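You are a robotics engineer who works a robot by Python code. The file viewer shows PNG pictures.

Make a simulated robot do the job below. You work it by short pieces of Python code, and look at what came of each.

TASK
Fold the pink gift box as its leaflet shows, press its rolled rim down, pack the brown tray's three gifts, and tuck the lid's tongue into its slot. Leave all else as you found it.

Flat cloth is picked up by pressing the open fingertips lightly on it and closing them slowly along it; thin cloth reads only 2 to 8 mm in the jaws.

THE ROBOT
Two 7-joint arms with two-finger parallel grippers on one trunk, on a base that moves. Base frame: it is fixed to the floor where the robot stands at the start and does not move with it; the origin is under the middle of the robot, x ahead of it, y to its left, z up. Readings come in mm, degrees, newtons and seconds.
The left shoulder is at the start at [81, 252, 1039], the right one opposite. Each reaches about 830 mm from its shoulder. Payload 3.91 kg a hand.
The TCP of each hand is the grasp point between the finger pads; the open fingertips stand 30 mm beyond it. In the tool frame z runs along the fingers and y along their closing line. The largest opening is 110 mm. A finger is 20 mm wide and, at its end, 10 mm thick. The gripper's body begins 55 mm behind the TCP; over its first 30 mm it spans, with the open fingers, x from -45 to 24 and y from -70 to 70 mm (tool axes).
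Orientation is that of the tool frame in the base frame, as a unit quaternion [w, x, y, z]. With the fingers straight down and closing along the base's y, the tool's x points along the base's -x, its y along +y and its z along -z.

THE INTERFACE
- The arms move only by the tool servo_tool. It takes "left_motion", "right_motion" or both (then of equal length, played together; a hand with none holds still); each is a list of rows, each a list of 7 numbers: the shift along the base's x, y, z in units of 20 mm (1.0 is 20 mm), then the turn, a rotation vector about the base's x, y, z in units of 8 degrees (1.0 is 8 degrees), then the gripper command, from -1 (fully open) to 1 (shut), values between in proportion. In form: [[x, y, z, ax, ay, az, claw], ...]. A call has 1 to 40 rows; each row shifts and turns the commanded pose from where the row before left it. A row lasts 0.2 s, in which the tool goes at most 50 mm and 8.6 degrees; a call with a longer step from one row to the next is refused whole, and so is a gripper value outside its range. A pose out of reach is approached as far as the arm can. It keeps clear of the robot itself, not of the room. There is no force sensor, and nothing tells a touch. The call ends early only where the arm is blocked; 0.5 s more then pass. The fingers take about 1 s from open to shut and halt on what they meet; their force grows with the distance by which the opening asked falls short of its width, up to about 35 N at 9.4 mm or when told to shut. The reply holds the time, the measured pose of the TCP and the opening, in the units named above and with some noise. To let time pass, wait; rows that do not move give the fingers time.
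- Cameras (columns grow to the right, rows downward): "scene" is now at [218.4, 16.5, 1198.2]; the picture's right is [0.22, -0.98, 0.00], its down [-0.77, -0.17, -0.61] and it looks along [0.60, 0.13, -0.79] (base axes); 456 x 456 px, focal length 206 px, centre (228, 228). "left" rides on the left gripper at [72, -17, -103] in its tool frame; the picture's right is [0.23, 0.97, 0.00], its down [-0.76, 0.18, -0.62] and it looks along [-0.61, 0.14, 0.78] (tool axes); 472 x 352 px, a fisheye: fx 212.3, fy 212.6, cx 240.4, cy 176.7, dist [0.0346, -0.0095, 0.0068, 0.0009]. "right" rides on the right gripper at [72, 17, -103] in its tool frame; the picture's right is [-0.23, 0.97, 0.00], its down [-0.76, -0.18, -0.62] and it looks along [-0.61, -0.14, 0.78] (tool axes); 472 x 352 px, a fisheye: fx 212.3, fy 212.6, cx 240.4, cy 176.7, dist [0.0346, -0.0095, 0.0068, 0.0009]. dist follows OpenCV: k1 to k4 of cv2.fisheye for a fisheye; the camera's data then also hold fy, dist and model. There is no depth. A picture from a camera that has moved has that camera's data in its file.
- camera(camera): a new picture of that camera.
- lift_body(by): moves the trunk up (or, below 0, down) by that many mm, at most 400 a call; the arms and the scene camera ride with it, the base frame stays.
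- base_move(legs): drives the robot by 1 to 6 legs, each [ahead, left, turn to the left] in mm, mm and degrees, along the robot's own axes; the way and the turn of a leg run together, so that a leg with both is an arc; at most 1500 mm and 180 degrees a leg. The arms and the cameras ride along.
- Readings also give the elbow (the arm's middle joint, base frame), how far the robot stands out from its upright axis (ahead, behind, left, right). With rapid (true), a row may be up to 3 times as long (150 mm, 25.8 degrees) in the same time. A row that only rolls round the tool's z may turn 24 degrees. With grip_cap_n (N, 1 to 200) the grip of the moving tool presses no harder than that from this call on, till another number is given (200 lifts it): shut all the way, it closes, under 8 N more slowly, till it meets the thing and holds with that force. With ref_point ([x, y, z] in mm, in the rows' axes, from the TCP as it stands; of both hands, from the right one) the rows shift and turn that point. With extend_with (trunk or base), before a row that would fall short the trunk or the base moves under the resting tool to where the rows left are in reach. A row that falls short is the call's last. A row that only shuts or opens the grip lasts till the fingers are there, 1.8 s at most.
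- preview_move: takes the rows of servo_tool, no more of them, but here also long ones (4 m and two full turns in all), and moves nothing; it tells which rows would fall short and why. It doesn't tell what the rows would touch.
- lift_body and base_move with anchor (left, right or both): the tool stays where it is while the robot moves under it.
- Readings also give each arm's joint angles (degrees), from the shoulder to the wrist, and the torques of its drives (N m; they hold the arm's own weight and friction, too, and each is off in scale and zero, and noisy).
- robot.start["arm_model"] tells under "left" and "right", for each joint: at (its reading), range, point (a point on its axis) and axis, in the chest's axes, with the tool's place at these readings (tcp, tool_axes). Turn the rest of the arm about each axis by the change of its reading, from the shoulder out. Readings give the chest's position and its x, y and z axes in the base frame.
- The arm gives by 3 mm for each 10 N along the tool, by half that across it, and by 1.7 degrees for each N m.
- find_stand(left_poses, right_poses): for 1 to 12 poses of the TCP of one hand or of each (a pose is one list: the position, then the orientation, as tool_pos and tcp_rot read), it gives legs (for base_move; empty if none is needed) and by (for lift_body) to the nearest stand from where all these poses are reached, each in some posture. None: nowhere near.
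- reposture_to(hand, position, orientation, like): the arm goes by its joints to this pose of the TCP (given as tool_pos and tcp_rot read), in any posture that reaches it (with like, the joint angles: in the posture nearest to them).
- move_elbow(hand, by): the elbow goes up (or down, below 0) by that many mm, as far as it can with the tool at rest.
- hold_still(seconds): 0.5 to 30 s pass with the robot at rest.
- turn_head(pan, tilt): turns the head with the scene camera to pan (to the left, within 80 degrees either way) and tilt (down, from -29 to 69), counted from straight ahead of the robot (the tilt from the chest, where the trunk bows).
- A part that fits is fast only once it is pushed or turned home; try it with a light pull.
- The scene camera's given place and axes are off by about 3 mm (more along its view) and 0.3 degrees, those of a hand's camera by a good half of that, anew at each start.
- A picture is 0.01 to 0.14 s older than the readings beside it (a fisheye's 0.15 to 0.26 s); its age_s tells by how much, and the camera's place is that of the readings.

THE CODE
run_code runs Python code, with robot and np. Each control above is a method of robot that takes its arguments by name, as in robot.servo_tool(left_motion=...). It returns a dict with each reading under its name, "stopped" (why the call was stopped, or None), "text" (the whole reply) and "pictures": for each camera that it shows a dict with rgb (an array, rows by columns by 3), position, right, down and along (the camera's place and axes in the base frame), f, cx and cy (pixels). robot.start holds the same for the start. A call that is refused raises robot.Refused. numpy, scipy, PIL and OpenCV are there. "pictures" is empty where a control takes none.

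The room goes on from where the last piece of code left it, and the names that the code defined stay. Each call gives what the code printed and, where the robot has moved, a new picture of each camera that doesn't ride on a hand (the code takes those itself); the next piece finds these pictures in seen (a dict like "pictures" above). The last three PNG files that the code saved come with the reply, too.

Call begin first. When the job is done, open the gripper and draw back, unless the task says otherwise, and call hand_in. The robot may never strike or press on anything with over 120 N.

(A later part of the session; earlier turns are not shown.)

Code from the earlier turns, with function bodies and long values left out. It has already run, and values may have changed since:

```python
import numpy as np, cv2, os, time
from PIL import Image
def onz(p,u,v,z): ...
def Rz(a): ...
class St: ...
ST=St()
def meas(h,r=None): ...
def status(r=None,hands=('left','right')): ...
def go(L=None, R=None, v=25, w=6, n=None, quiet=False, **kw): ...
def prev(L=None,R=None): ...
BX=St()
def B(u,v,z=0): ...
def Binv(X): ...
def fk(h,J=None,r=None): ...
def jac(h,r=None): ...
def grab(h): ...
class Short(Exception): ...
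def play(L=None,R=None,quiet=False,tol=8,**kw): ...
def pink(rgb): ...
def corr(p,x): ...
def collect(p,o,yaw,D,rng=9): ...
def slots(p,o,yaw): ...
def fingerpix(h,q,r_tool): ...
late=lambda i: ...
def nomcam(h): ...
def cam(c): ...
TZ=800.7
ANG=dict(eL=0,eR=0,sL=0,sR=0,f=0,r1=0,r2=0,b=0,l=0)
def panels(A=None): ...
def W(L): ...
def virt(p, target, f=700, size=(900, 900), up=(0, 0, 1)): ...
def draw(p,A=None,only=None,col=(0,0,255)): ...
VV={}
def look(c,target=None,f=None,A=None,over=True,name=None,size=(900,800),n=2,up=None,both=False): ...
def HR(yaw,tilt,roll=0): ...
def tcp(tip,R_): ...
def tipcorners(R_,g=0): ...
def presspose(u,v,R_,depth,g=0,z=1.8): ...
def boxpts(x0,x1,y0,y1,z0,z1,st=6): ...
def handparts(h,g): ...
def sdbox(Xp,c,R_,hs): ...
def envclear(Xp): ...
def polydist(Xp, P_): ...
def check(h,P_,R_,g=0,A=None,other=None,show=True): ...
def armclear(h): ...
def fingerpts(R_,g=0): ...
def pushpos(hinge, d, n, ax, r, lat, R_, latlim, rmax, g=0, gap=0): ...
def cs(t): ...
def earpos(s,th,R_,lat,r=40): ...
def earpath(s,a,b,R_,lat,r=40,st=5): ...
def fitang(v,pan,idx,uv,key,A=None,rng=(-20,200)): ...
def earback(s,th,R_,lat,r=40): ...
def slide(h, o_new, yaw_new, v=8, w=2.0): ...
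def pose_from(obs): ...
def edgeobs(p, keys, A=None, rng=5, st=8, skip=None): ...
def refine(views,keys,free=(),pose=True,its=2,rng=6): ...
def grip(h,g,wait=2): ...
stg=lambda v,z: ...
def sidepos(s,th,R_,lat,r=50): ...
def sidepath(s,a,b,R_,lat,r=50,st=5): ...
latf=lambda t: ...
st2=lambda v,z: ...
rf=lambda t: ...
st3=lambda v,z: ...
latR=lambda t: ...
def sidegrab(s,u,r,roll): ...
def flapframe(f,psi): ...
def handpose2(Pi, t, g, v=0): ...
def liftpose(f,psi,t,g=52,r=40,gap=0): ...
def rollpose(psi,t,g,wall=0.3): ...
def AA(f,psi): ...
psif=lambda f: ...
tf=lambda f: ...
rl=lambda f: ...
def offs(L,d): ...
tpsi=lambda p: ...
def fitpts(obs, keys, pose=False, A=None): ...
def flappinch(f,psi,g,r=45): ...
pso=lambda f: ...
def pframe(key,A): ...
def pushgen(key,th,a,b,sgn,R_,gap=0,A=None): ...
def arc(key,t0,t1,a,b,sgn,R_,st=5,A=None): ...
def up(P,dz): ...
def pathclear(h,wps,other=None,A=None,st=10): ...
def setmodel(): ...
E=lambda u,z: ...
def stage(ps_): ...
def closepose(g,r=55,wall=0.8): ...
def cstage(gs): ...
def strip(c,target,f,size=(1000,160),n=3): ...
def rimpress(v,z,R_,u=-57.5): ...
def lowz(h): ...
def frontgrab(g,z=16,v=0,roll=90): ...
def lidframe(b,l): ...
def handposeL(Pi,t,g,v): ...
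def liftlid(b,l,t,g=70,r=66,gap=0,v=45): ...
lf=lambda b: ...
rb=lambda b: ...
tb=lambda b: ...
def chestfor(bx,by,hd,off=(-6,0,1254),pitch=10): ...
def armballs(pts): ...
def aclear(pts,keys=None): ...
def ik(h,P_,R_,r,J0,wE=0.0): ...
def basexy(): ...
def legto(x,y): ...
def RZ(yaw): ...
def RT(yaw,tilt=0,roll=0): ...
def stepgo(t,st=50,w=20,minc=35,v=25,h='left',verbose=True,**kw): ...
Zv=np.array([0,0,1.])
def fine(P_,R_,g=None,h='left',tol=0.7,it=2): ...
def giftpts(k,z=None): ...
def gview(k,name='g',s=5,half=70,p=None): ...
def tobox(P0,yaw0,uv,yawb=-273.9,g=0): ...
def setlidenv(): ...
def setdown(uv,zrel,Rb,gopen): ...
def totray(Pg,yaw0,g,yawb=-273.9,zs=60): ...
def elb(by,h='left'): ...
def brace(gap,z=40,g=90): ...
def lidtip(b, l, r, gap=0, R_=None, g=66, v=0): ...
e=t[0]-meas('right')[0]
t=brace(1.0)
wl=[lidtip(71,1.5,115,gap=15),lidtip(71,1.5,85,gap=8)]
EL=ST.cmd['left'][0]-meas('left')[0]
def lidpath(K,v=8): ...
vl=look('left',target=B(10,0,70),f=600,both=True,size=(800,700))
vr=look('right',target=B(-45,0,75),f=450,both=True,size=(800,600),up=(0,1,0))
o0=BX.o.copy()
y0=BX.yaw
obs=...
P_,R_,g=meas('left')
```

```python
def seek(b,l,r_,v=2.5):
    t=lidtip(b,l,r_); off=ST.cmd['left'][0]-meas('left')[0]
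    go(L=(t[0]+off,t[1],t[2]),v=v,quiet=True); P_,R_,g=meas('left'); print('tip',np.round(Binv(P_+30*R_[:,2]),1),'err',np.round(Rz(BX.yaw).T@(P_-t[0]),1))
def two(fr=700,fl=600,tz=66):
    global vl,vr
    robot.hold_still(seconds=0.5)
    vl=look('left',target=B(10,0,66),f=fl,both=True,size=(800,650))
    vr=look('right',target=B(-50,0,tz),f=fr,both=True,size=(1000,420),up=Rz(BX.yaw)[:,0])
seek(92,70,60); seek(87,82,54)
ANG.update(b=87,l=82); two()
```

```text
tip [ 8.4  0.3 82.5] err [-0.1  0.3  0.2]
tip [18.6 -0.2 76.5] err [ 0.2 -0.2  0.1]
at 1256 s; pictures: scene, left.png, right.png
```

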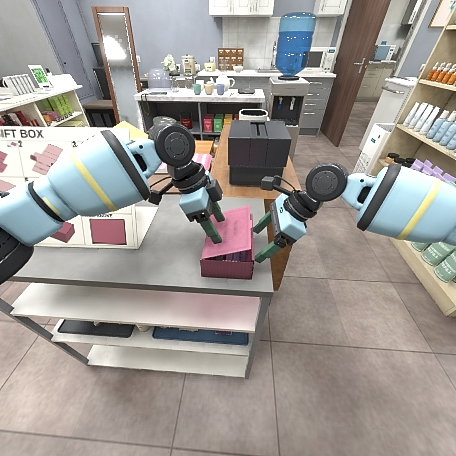

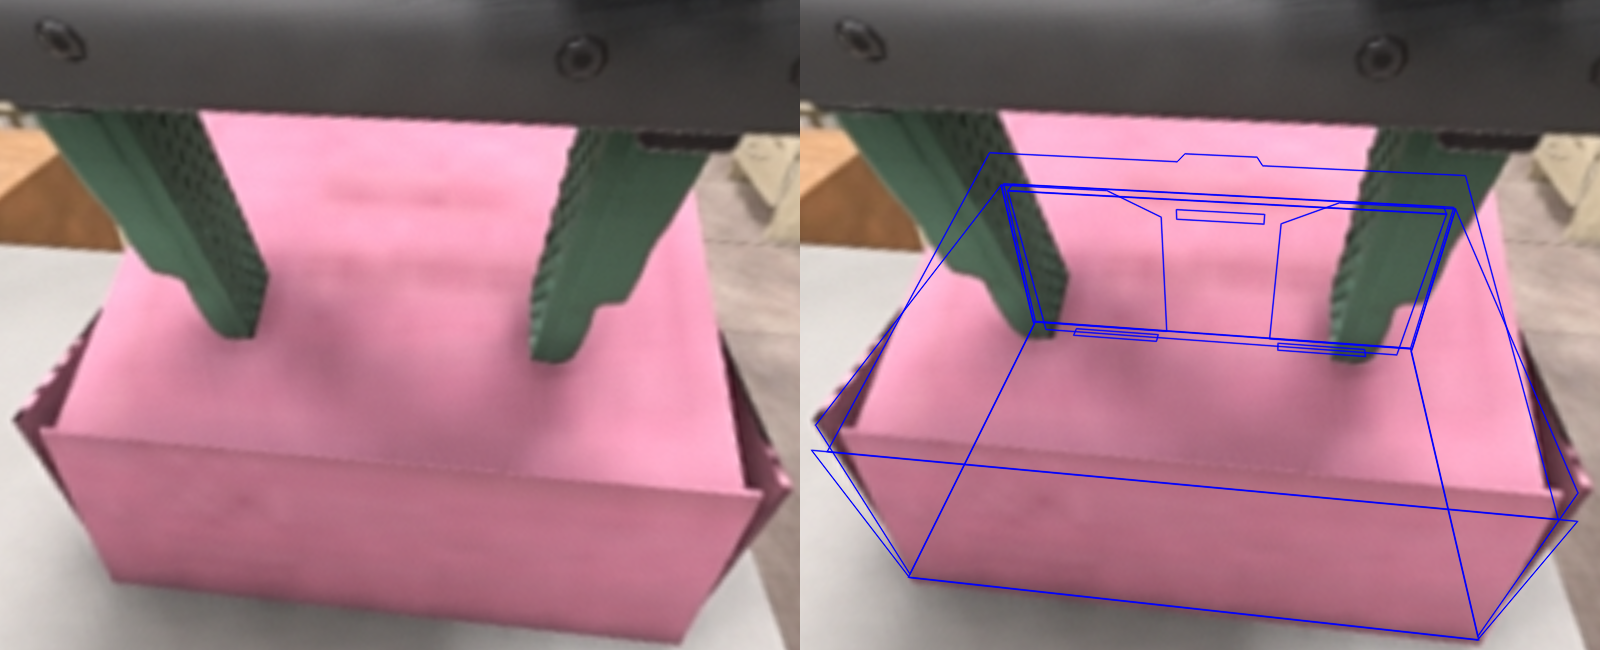

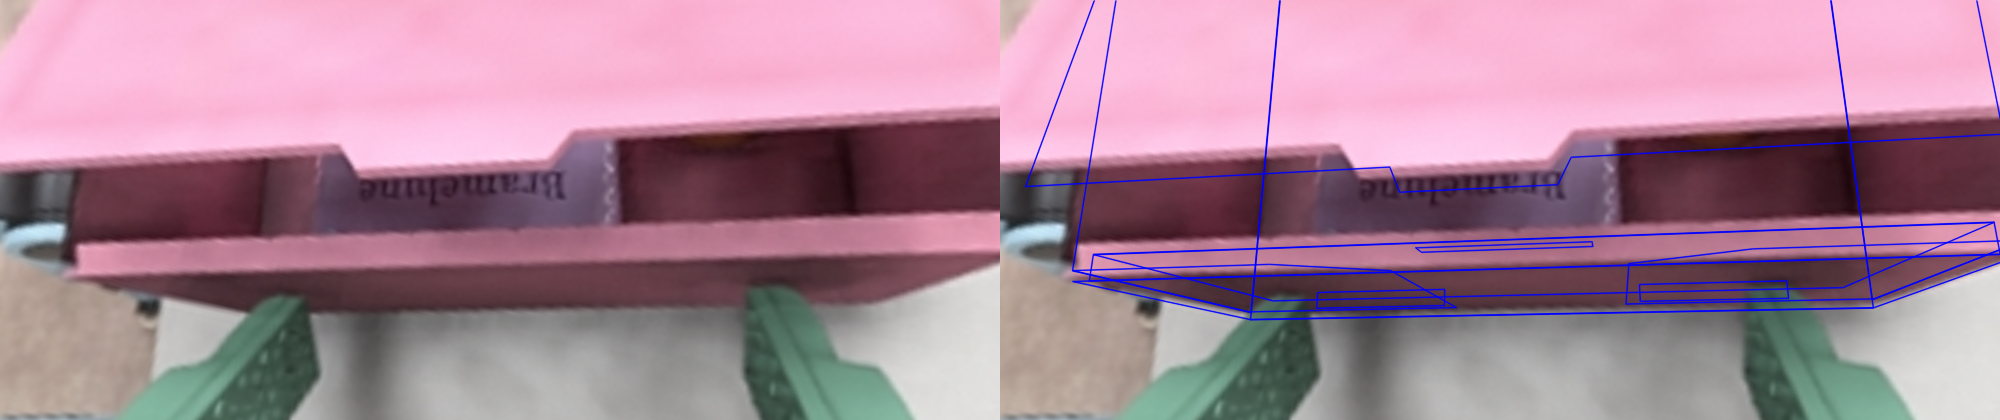

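```python
def fit2(obs,keys=['b','l'],pose=False): fitpts([(a,np.array(b,float),c,d) for a,b,c,d in obs],keys,pose=pose); L_=panels()['l']; print('tongue tip u,z',np.round(L_[3][[0,2]],1),'b+l',round(ANG['b']+ANG['l'],1))
fit2([(vl,(760,491),'b',1),(vl,(40,428),'b',2),(vl,(682,644),'b',0),(vl,(112,580),'b',3),(vr,(357,175),'l',3),(vr,(553,165),'l',4),(vr,(65,279),'f',1),(vr,(78,245),'r1',1)],pose=True)
P_,R_,g=meas('left'); check('left',P_,R_,g)
h,d,n=lidframe(ANG['b'],ANG['l']); c=Binv(P_+R_@[10,0,30])[[0,2]]; print('corner r,height',(c-h)@d,-(c-h)@n)
```

```text
{'b': 94.6, 'l': 65.7} [489.1 100.4  86.5] res mm [ 2.5 -0.7 -2.5 -1.1 -0.5 -0.4 -1.   0.3 -0.6  0.4 -3.1  0.4  1.7 -0.7  3.9  1.4]
tongue tip u,z [-56.1 104.3] b+l 160.3
tip:table 72.7 [('l', -0.2), ('b', 25.7)] | fing:table 100.5 [('l', 27.3)] | body:table 145.7 [] | cam:leaf 101.4 [] | wrist:leaf 131.9 []
corner r,height 27.025619372575452 -1.6650920641177622
at 1256 s; pictures: none, as the robot has not moved
```

```python
def nudge(du,dz,h='left',n=None,v=1.5,dv=0):
    P0=meas(h)[0]; d=Rz(BX.yaw)@np.array([du,dv,dz])
    go(**{'L' if h=='left' else 'R':(ST.cmd[h][0]+d,None,None)},v=v,n=n,quiet=True)
    P_,R_,g=meas(h); print(h,'tip',np.round(Binv(P_+30*R_[:,2]),1),'moved',np.round(Rz(BX.yaw).T@(P_-P0),1))
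nudge(0,-6.5,n=3); nudge(8,0,n=4)
ANG.update(b=90,l=84); two()
```

```text
left tip [18.1 -0.4 69.9] moved [ 0.4  0.4 -6.6]
left tip [25.7 -1.3 69.4] moved [ 7.8 -0.9 -0.5]
at 1258 s; pictures: scene, left.png, right.png
```

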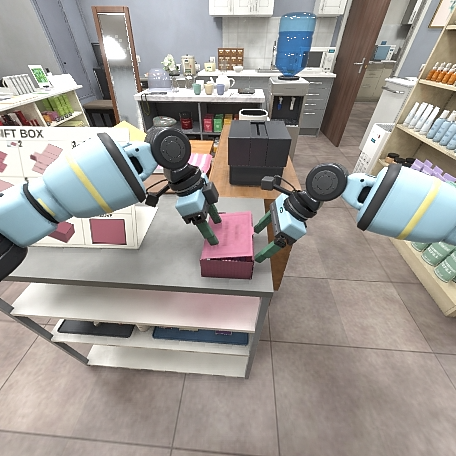

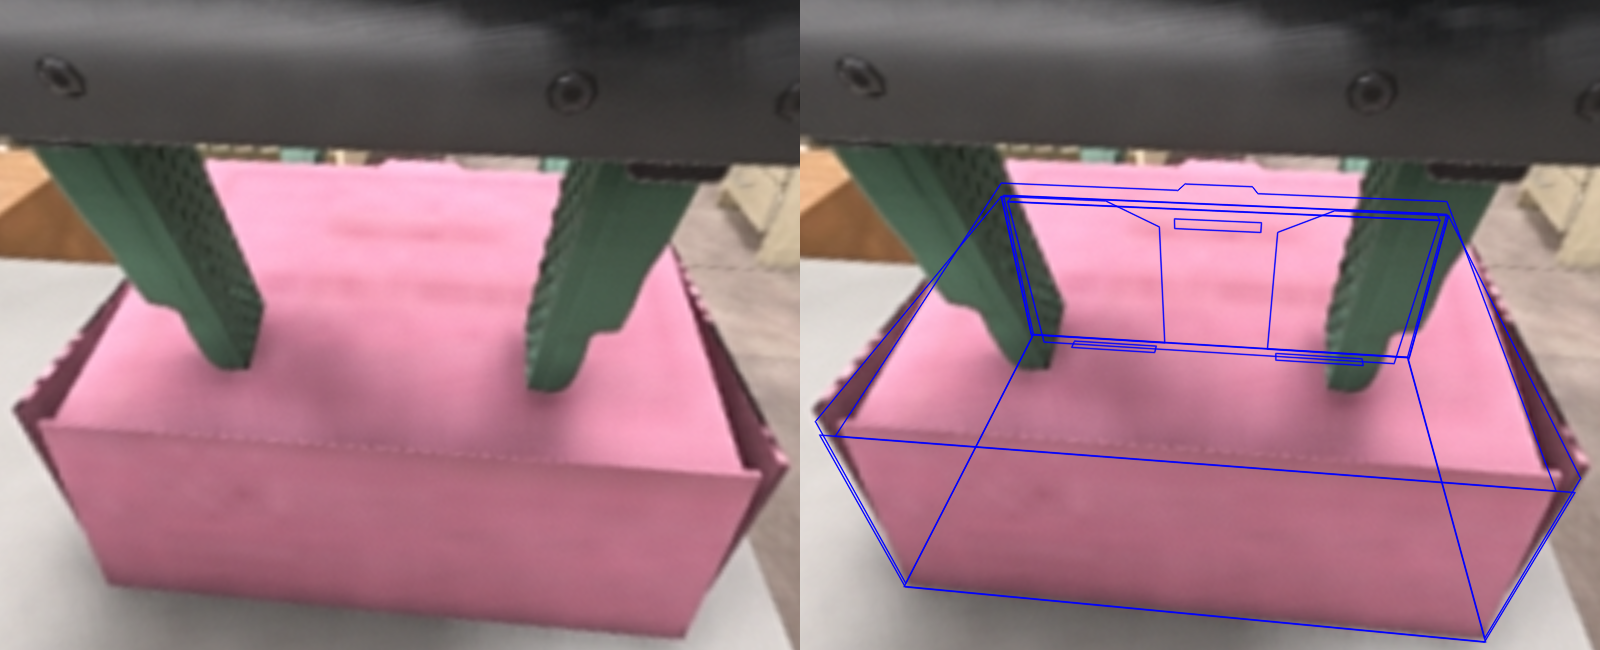

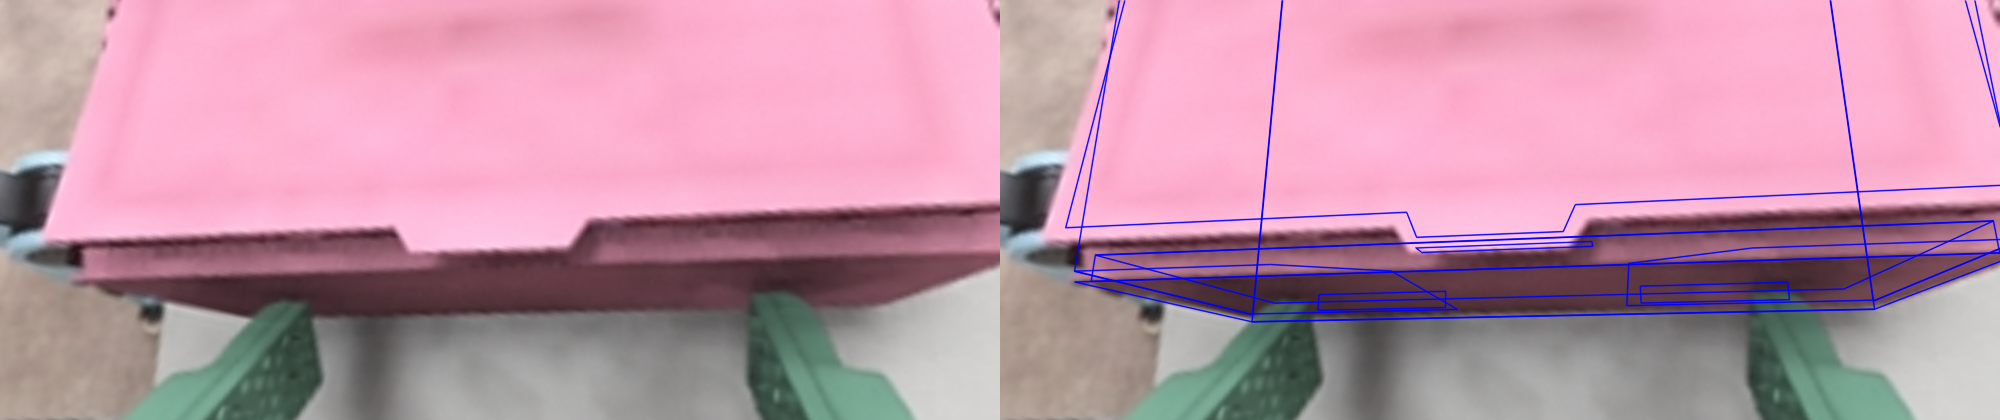

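```python
fit2([(vl,(762,476),'b',1),(vl,(38,420),'b',2),(vl,(686,638),'b',0),(vl,(108,583),'b',3),(vl,(386,161),'l',4),(vl,(459,164),'l',3),(vr,(411,253),'l',3),(vr,(573,247),'l',4),(vr,(45,241),'l',1),(vr,(72,283),'f',1),(vr,(84,250),'r1',1)],pose=True)
RV=HR(0,4)
def edgepush(u,z=71.5,g=66): return (tcp(B(u,0,z)+10*RV[:,0],RV),RV,g)   # u of the fingers' inner side face
t0=brace(45)
wr=[up(t0,40),(tcp(B(-175,0,100),HR(130,-20)),HR(130,-20),66),(tcp(B(-175,0,100),HR(65,-8)),HR(65,-8),66),(tcp(B(-150,0,90),RV),RV,66),edgepush(-72)]
prev(R=wr); pathclear('right',wr,other=tuple(meas('left')))
check('right',*edgepush(-49),other=tuple(meas('left')),A={'b':85,'l':88})
```

```text
{'b': 93.9, 'l': 77.4} [489.2 100.1  86.5] res mm [ 1.  -0.7 -2.4 -0.1 -1.   0.8 -1.1  0.7 -0.2  1.4 -2.2  1.2 -1.4  0.4 -3.5  0.6 -1.7  0.5  0.7  0.1  3.2  1.9]
tongue tip u,z [-60.8  82.8] b+l 171.3
right hand would fall short: row 2, 3, 4, 5 (row 2: joint 1, 3, 7 at its end (1 is at the shoulder); short by 12.0 mm and 10.0 degrees; another posture of the arm reaches the last pose; with extend_with the robot looks for a place from which the rows are in reach)
path: box (9.2, 'tip', 'f', 0) env (35.7, 'tip', 'table', 0) other 59.8
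tip:table 70.1 [('eL', 1.2), ('eR', 1.2)] | fing:table 100.0 [('l', 22.2)] | body:table 153.9 [] | cam:table 194.2 [] | wrist:table 207.8 [] | other 36.8
at 1258 s; pictures: scene
```

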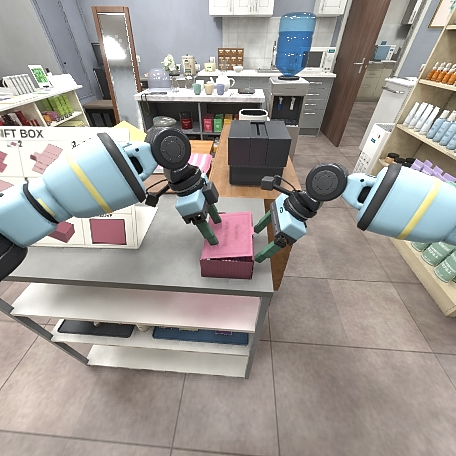

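```python
wr=[up(t0,40),(tcp(B(-175,0,100),HR(235,-20)),HR(235,-20),66),(tcp(B(-175,0,100),HR(300,-5)),HR(300,-5),66),(tcp(B(-150,0,90),RV),RV,66),edgepush(-70,74)]
r=prev(R=wr); c=pathclear('right',wr,other=tuple(meas('left')))
if 'every row' in r['text'] and c>3:
    go(R=wr,v=30,w=8)
    robot.hold_still(seconds=0.5)
    status()
    vr=look('right',target=B(-50,0,66),f=700,both=True,size=(1000,600))
    vl=look('left',target=B(10,0,66),f=600,both=True,size=(800,650))
```

```text
every row is in reach
path: box (9.2, 'tip', 'f', 0) env (35.7, 'tip', 'table', 0) other 57.6
right pos [483.5  17.6 906. ] err [-0.7 -0.6  2.1] roterr [-0.5 -0.1 -0.2] open 65.9 J [127.  20. -84.  79.  93. -94. -27.]
clock 1264.8 stopped None
left pos [493.1 137.8 897.6] err [ 0.1  1.1 -0.8] roterr [-0.2  0.1  0.2] open 66.8 J [120.  21. -76.  77.  97. -84. -38.]
right pos [483.5  17.6 906. ] err [-0.7 -0.6  2.1] roterr [-0.5 -0.1 -0.2] open 65.9 J [127.  20. -84.  79.  93. -94. -27.]
clock 1264.8 stopped None
at 1265 s; pictures: scene, right.png, left.png
```

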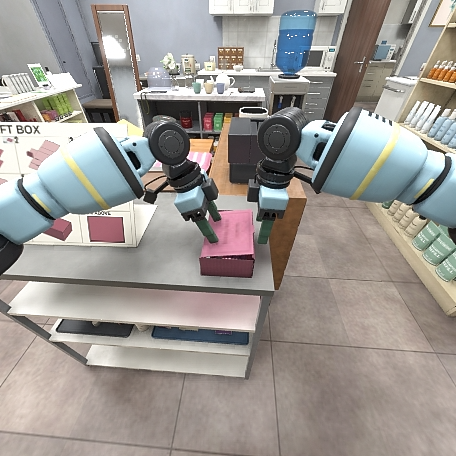

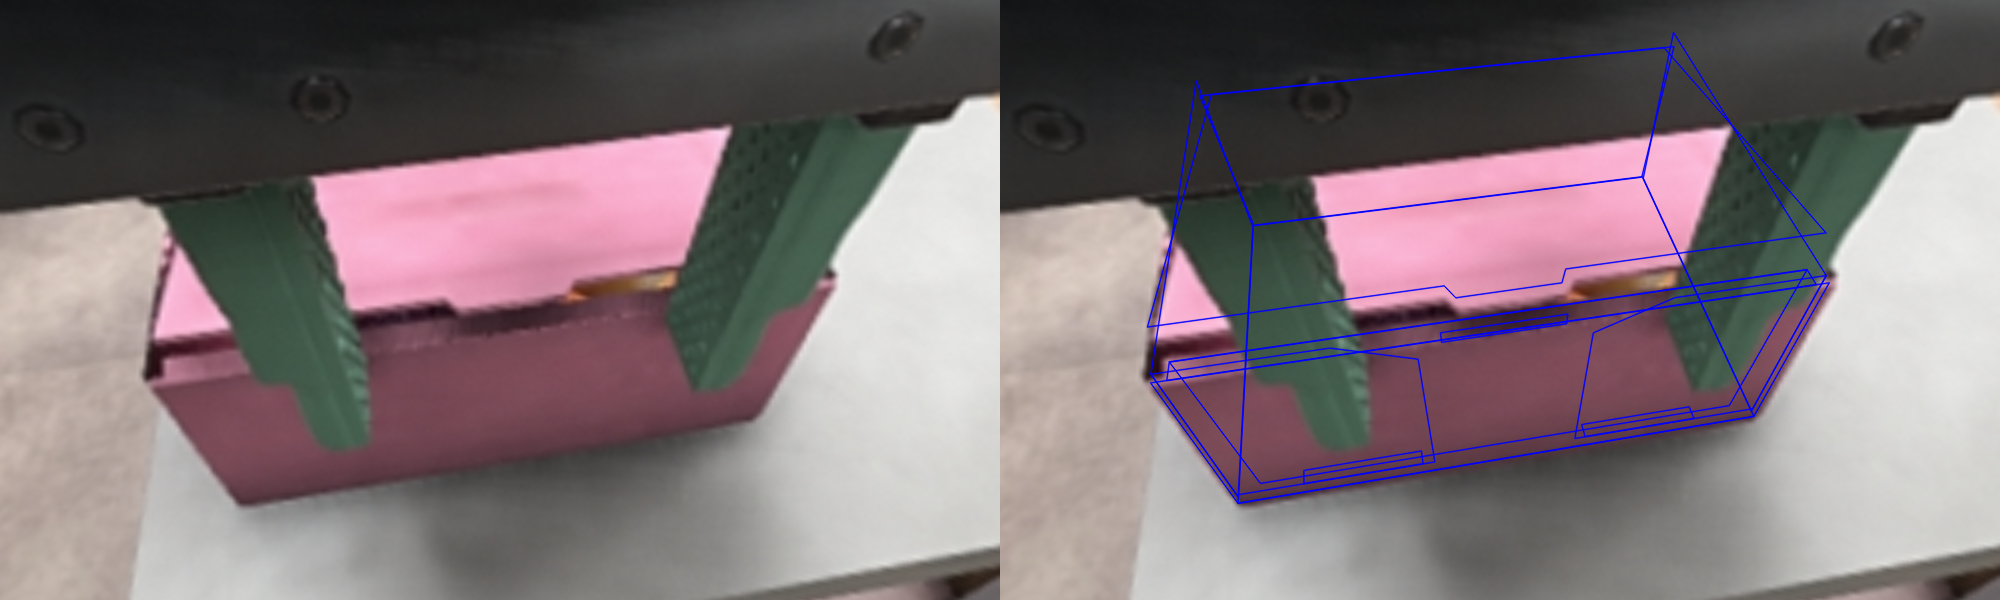

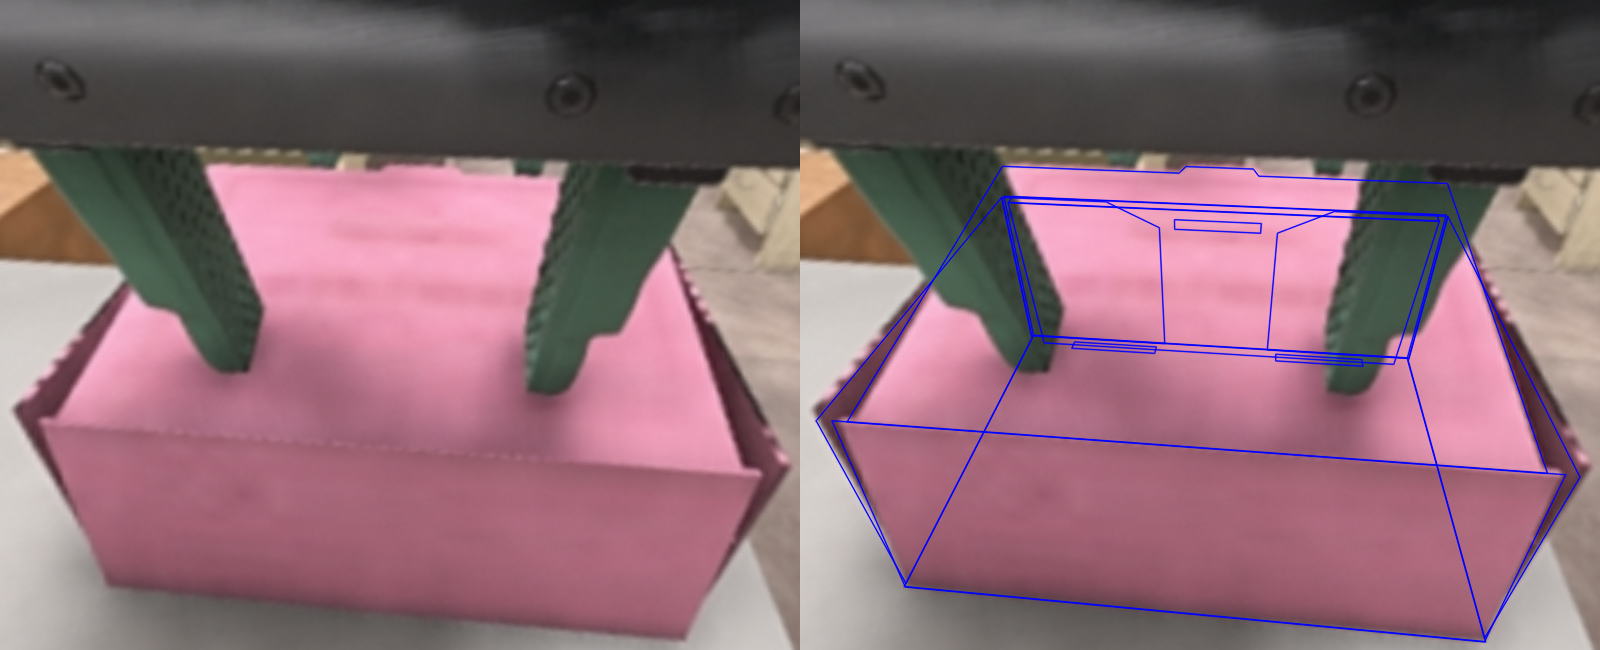

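```python
t=edgepush(-60,72.3); off=ST.cmd['right'][0]-meas('right')[0]
go(R=(t[0]+off,t[1],t[2]),v=4,quiet=True)
def rinfo():
    P_,R_,g=meas('right'); print('right inner corner',np.round(Binv(P_+R_@[-10,0,30]),1),'left tip',np.round(Binv(meas('left')[0]+30*meas('left')[1][:,2]),1))
rinfo()
U=Rz(BX.yaw)[:,0]
go(R=(ST.cmd['right'][0]+3*U,None,None),n=2,quiet=True); rinfo()
go(L=(ST.cmd['left'][0]+8*U,None,None),R=(ST.cmd['right'][0]+8*U,None,None),n=5,quiet=True); rinfo()
def two(fr=700,fl=600):
    global vl,vr
    robot.hold_still(seconds=0.5)
    vr=look('right',target=B(-50,0,66),f=fr,both=True,size=(1000,600))
    vl=look('left',target=B(10,0,66),f=fl,both=True,size=(800,650))
ANG.update(b=87,l=86); two()
```

```text
right inner corner [-59.9   0.2  70.7] left tip [26.7 -1.5 69.1]
right inner corner [-57.8  -0.3  71.5] left tip [27.3 -1.9 68.9]
right inner corner [-48.2  -0.1  70.7] left tip [34.2 -2.1 69.9]
at 1269 s; pictures: scene, right.png, left.png
```

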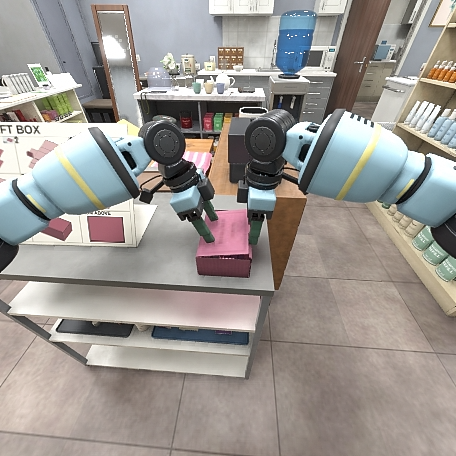

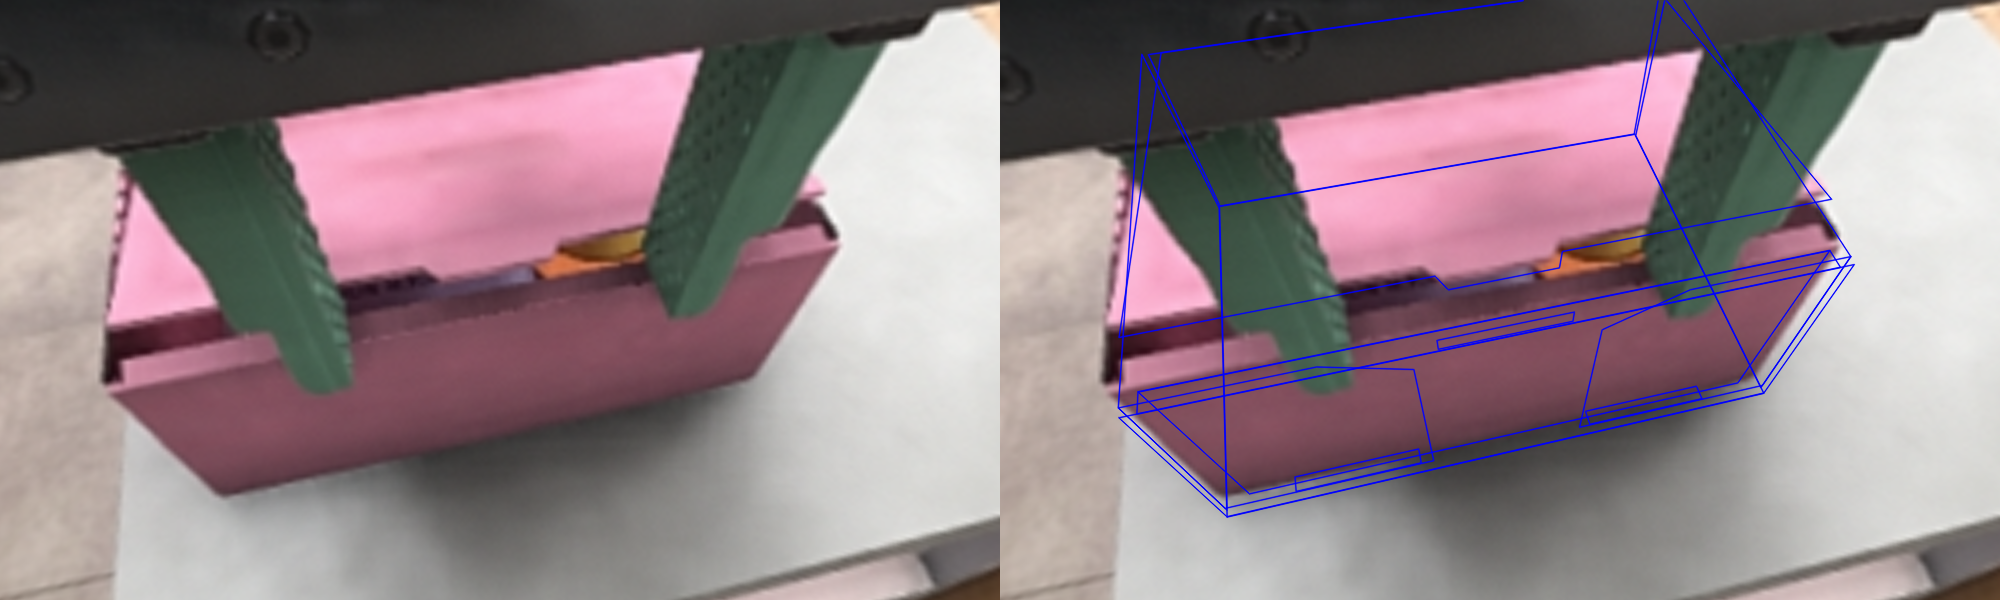

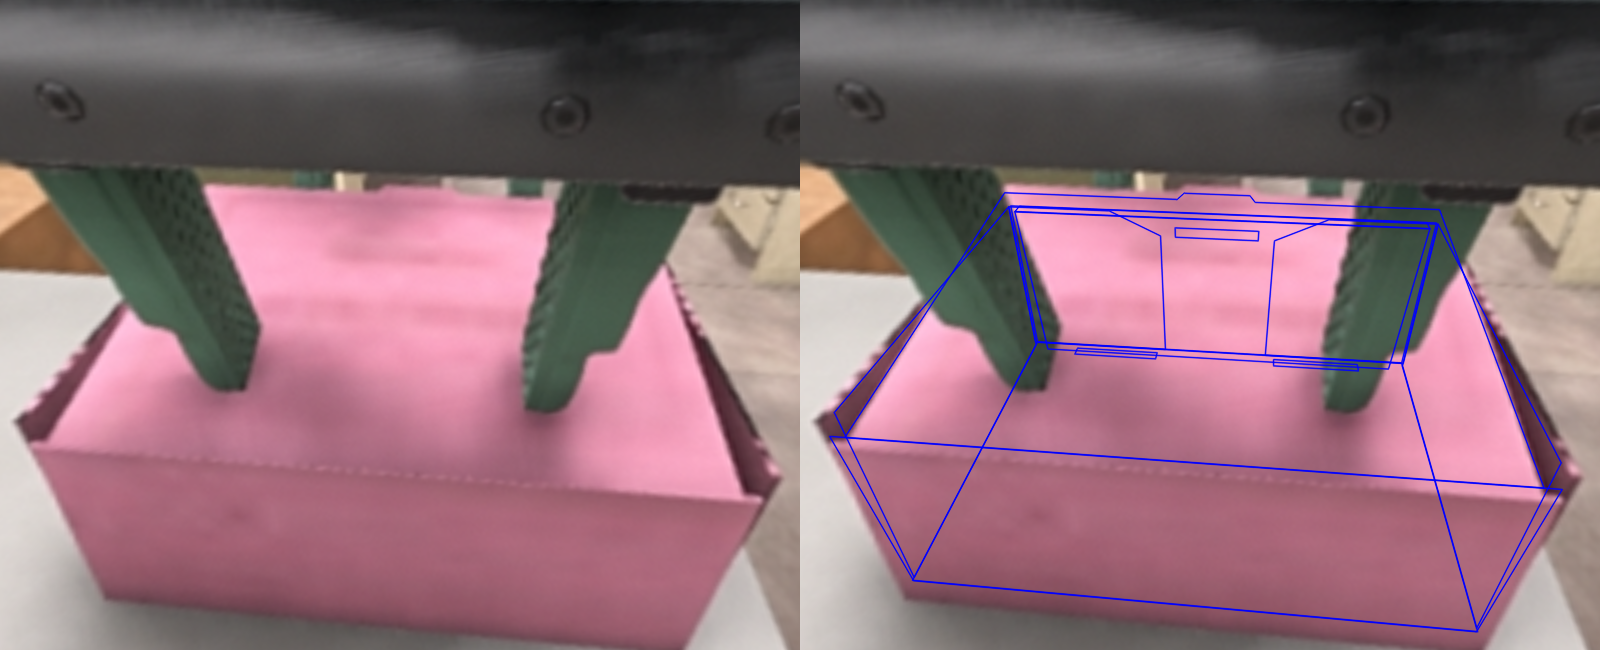

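```python
o0=BX.o.copy(); y0=BX.yaw
fit2([(vl,(762,499),'b',1),(vl,(31,443),'b',2),(vl,(105,597),'b',3),(vl,(386,187),'l',4),(vl,(456,189),'l',3),
(vr,(439,282),'l',3),(vr,(555,262),'l',4),(vr,(107,329),'l',1),(vr,(825,191),'l',6),(vr,(108,393),'f',1),(vr,(839,246),'f',2),(vr,(222,495),'f',0),(vr,(751,378),'f',3)],pose=True)
print(Rz(y0).T@(BX.o-o0),BX.yaw-y0); rinfo()
for s,pt in(('sR',(14,421)),('sL',(783,478))):
    X=Binv(onz(vl,pt[0],pt[1],TZ+68.7)); print(s,np.round(X,1))
for pt in((31,443),(762,499),(48,443),(745,495)):
    X=Binv(onz(vl,pt[0],pt[1],TZ+65.8)); print(np.round(X,1))
```

```text
{'b': 91.4, 'l': 80.8} [488.6 106.   86.1] res mm [ 2.1 -1.6 -0.2 -2.1  0.5  0.   0.4  0.9 -0.9  1.1  0.2 -0.5 -1.1 -0.9  0.4 -0.8  0.8  0.5  1.8 -0.7 -0.7  0.5 -0.3  0.3  0.3  0.3]
tongue tip u,z [-58.2  81.2] b+l 172.1
[5.9 1.  0. ] -0.36479001432941516
right inner corner [-54.1  -1.4  70.7] left tip [28.3 -2.9 69.9]
sR [ 54.9 -85.5  68.7]
sL [54.6 84.3 68.7]
[ 58.5 -80.1  65.8]
[58.1 79.8 65.8]
[ 58.1 -76.3  65.8]
[57.4 76.7 65.8]
at 1269 s; pictures: none, as the robot has not moved
```

```python
U=Rz(BX.yaw)[:,0]
go(L=(ST.cmd['left'][0]+4*U-1.3*Zv,None,None),R=(ST.cmd['right'][0]+1.5*Zv,None,None),n=2,quiet=True); rinfo()
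go(L=(ST.cmd['left'][0]+6*U,None,None),R=(ST.cmd['right'][0]+5.5*U,None,None),n=8,quiet=True); rinfo()
ANG.update(b=86.5,l=86); two()
```

```text
right inner corner [-53.7  -2.1  73.4] left tip [31.2 -2.  69.3]
right inner corner [-49.6   0.   74.3] left tip [38.3 -1.8 68.7]
at 1272 s; pictures: scene, right.png, left.png
```

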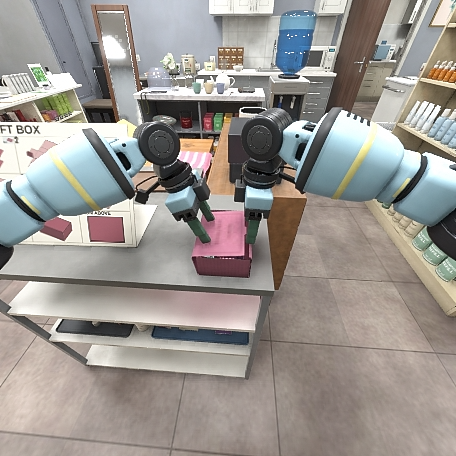

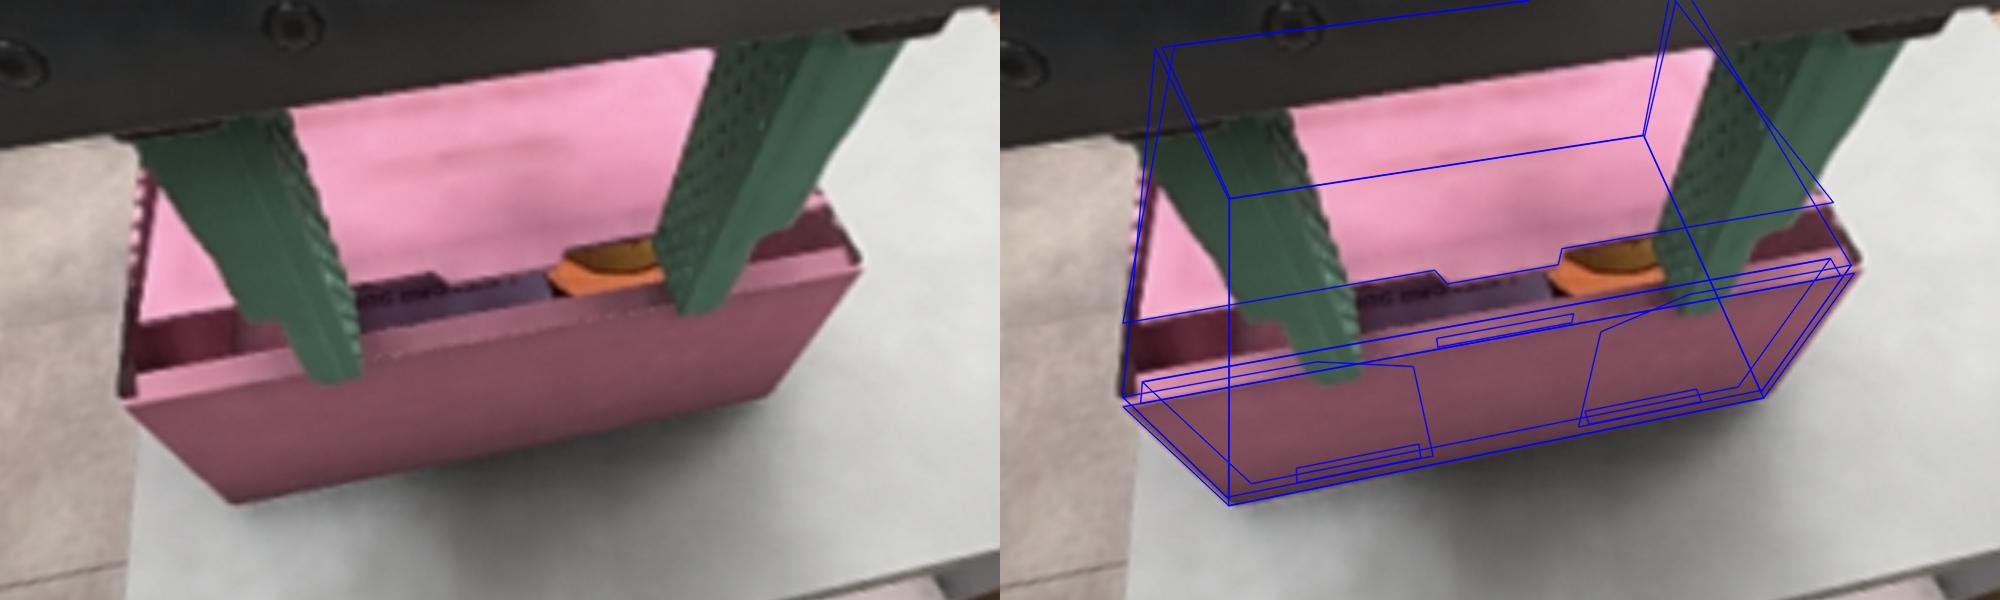

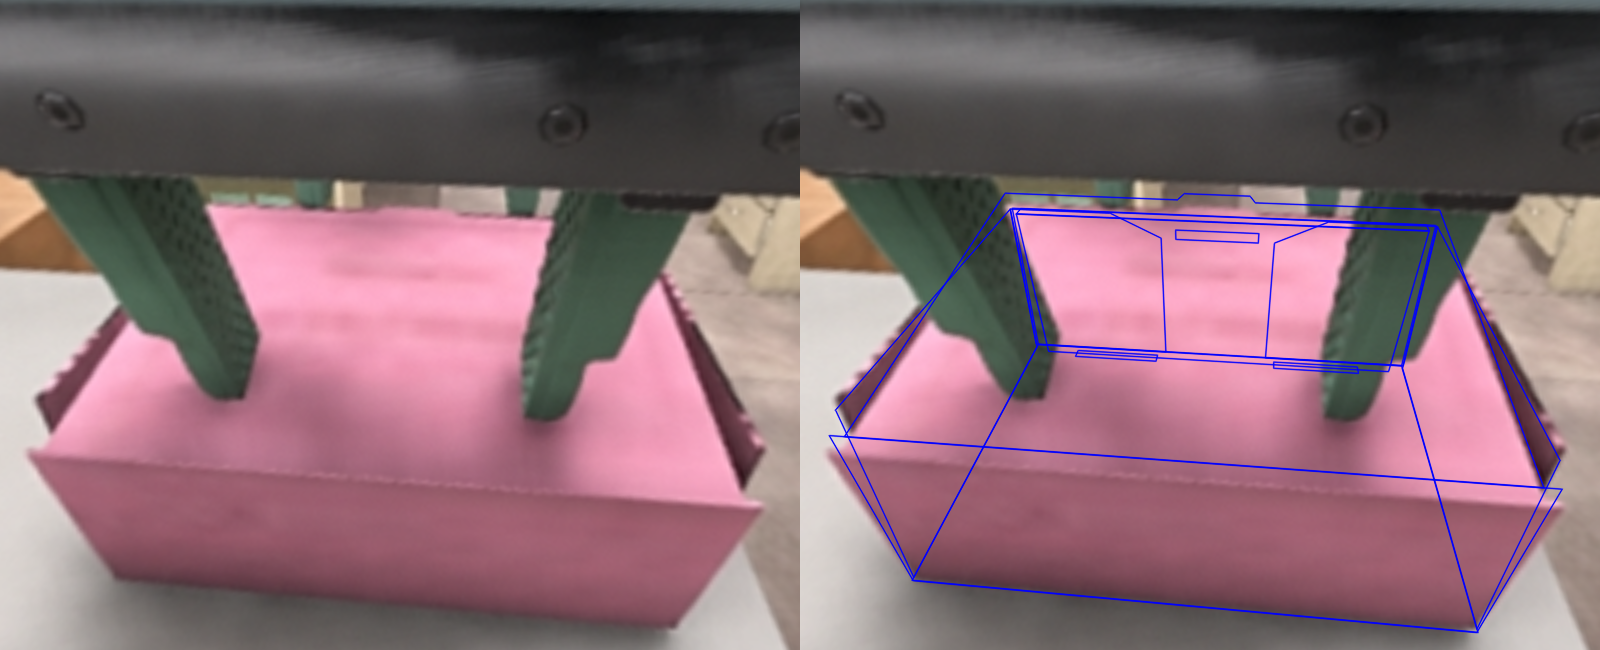

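```python
o0=BX.o.copy(); y0=BX.yaw
fit2([(vl,(765,508),'b',1),(vl,(28,450),'b',2),(vl,(117,577),'b',3),(vl,(674,628),'b',0),(vl,(384,209),'l',4),(vl,(452,211),'l',3),
(vr,(450,286),'l',3),(vr,(556,268),'l',4),(vr,(140,323),'l',1),(vr,(122,404),'f',1),(vr,(863,267),'f',2),(vr,(232,503),'f',0),(vr,(765,398),'f',3)],pose=True)
print(Rz(y0).T@(BX.o-o0),BX.yaw-y0); rinfo()
P_,R_,g=meas('left'); h,d,n=lidframe(ANG['b'],ANG['l']); c=Binv(P_+R_@[10,0,30])[[0,2]]; print('corner r,height',(c-h)@d,-(c-h)@n)
print(np.round(panels()['l'],1))
```

```text
{'b': 83.1, 'l': 91.9} [488.9 105.6  86.2] res mm [ 0.6 -2.  -3.5 -0.9 -1.8  0.8  0.4  0.8 -0.7  0.4 -1.6  0.6 -0.8 -0.  -0.5 -0.2 -1.3  0.2  0.8  1.4 -2.5  2.1 -0.8  1.2 -0.1 -0.1]
tongue tip u,z [-49.6  75.1] b+l 175.0
[-0.3 -0.3  0. ] 0.08592876938925542
right inner corner [-49.3   0.4  74.3] left tip [38.7 -1.5 68.7]
corner r,height 17.808594538049263 -1.5534884440751229
[[ 65.8  78.   64.9]
 [-45.1  78.   74.7]
 [-45.1  14.   74.7]
 [-49.6  12.   75.1]
 [-49.6 -12.   75.1]
 [-45.1 -14.   74.7]
 [-45.1 -78.   74.7]
 [ 65.8 -78.   64.9]]
at 1272 s; pictures: none, as the robot has not moved
```

```python
RW=HR(0,18)
def rpress(u,z,g=66): return (tcp(B(u,0,z)-10*RW[:,0],RW),RW,g)   # (u,z) of the low outer corner
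check('right',*rpress(-42,61.3),other=tuple(meas('left')),A={'b':90,'l':91.5})
off=ST.cmd['right'][0]-meas('right')[0]
t=rpress(-42,80)
go(R=[(ST.cmd['right'][0]+9*Zv,None,None),(t[0],t[1],t[2])],v=10,w=5,quiet=True)
def rinfo():
    P_,R_,g=meas('right'); print('right outer corner',np.round(Binv(P_+R_@[10,0,30]),1),'left tip',np.round(Binv(meas('left')[0]+30*meas('left')[1][:,2]),1),'t',ST.last['clock'])
rinfo()
go(L=(ST.cmd['left'][0]-1.5*U-1.6*Zv,None,None),n=3,quiet=True); rinfo()
ANG.update(b=84.5,l=95.5)
def two(fr=800,fl=1100):
    global vl,vr
    robot.hold_still(seconds=0.5)
    vr=look('right',target=B(-50,0,66),f=fr,both=True,size=(1000,450),up=U)
    vl=look('left',target=B(-56,0,62),f=2200,both=True,size=(1000,300),n=3)
    global vb
    vb=virt(VV['left_raw'],B(30,0,55),600,(800,500),(0,0,1)); Image.fromarray(np.hstack([vb['rgb'],draw(vb)])).save('g.png')
two()
```

```text
tip:table 61.3 [('l', -0.8), ('r1', 10.2)] | fing:table 89.8 [('r1', 21.2), ('r2', 21.2)] | body:table 137.5 [] | cam:table 162.3 [] | wrist:table 185.8 [] | other 45.4
right outer corner [-41.9   1.3  81. ] left tip [38.6 -1.6 68.7] t 1273.2
right outer corner [-42.2   1.1  81.1] left tip [38.4 -0.8 66. ] t 1273.9
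at 1274 s; pictures: scene, right.png, left.png, g.png
```

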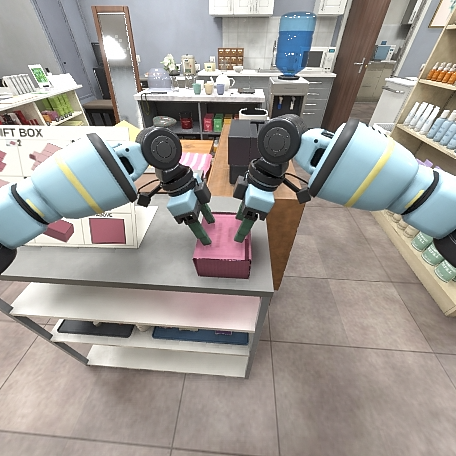

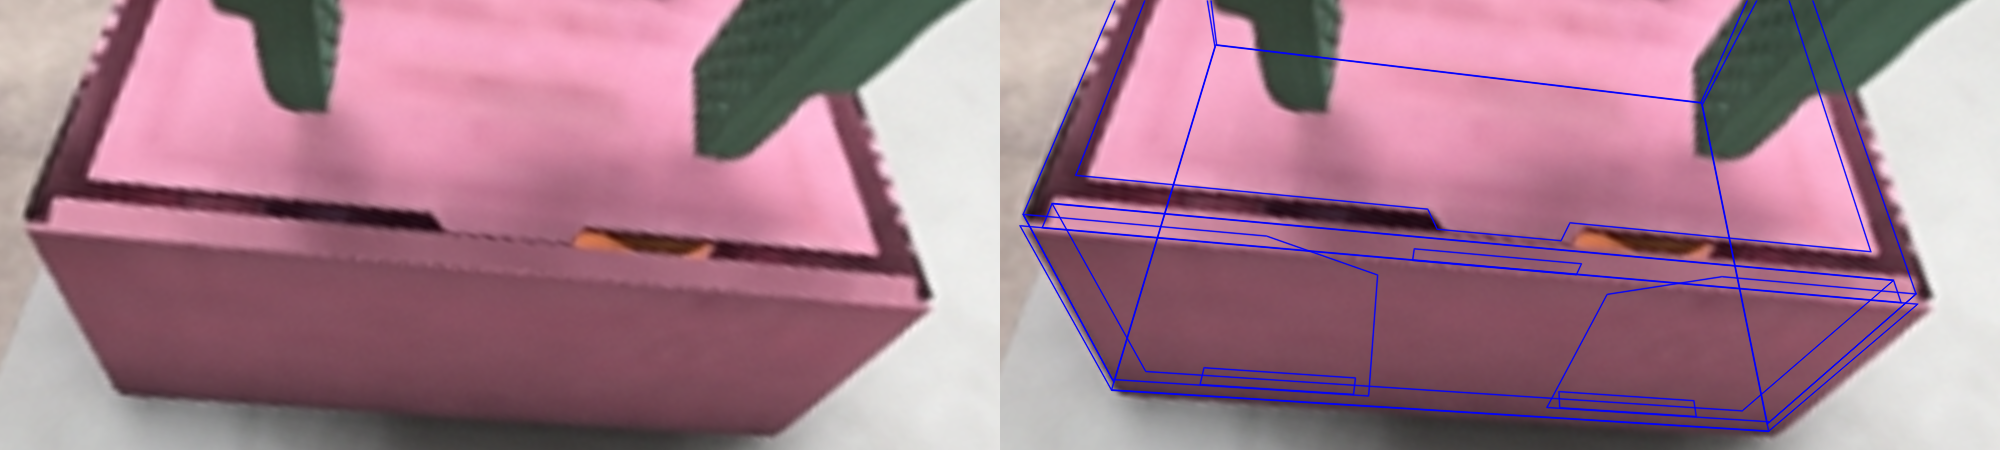

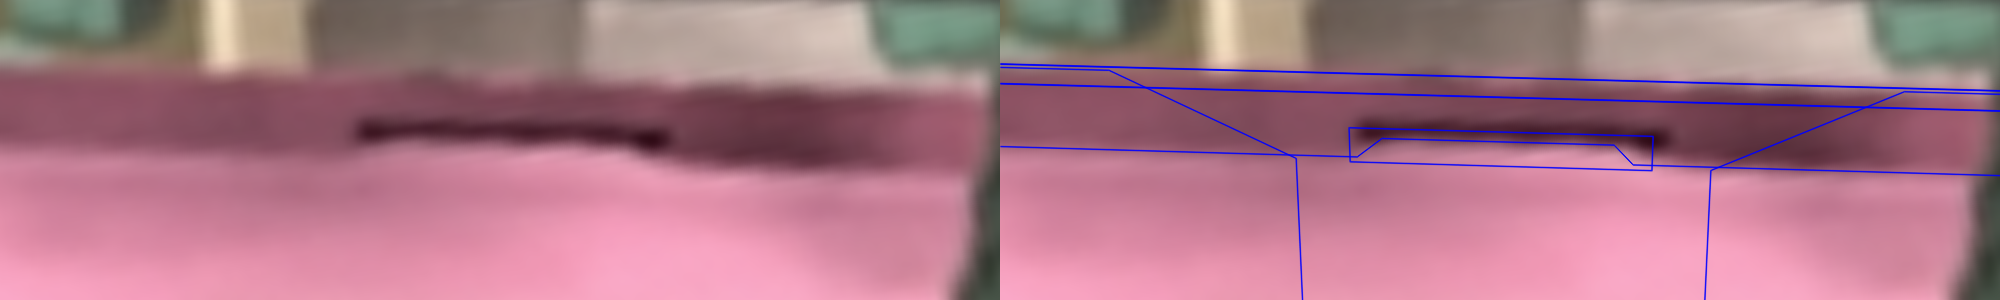

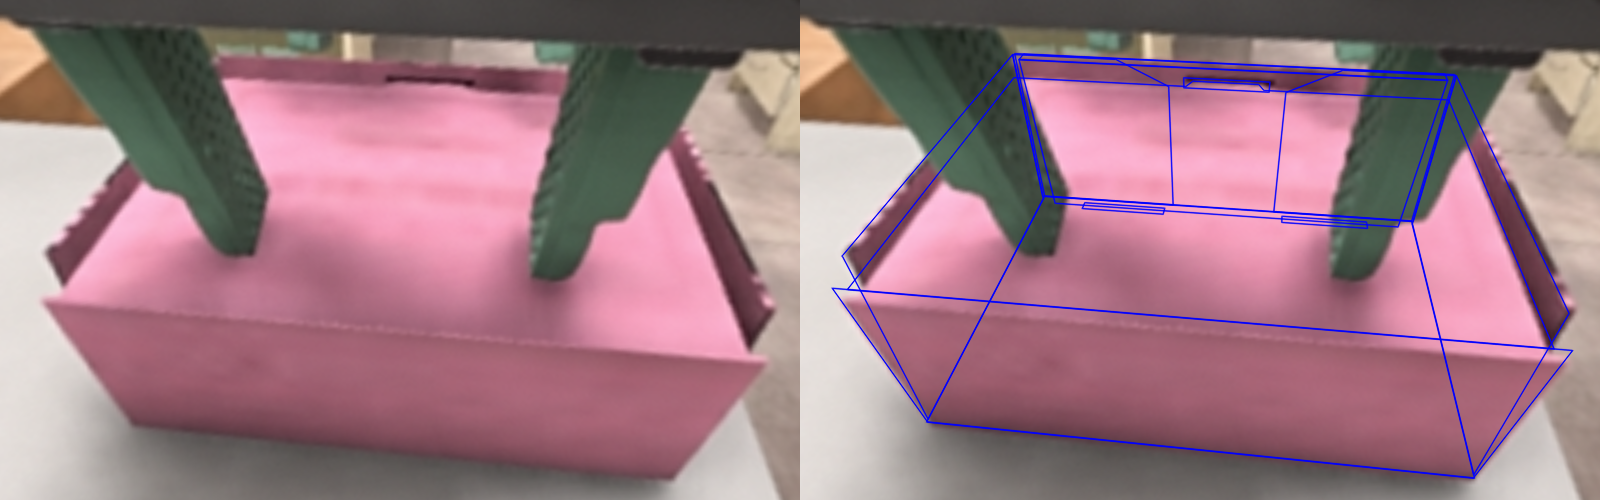

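```python
off=ST.cmd['right'][0]-meas('right')[0]
t=rpress(-38,65); go(R=(t[0]+off,t[1],t[2]),v=6,quiet=True); rinfo()
off=ST.cmd['right'][0]-meas('right')[0]
t=rpress(-38,61.6); go(R=(t[0]+off,t[1],t[2]),n=2,quiet=True); rinfo()
go(L=(ST.cmd['left'][0]-7.5*U+1.5*Zv,None,None),R=(ST.cmd['right'][0]-6*U,None,None),n=6,quiet=True); rinfo()
ANG.update(b=90,l=91); two()
```

```text
right outer corner [-37.9   1.   65.9] left tip [38.6 -0.8 65.8] t 1275.5
right outer corner [-38.1  -1.3  59.1] left tip [38.4 -1.7 66.4] t 1276.2
right outer corner [-44.5   0.2  62.2] left tip [30.7 -2.9 66.4] t 1277.7
at 1278 s; pictures: scene, right.png, left.png, g.png
```

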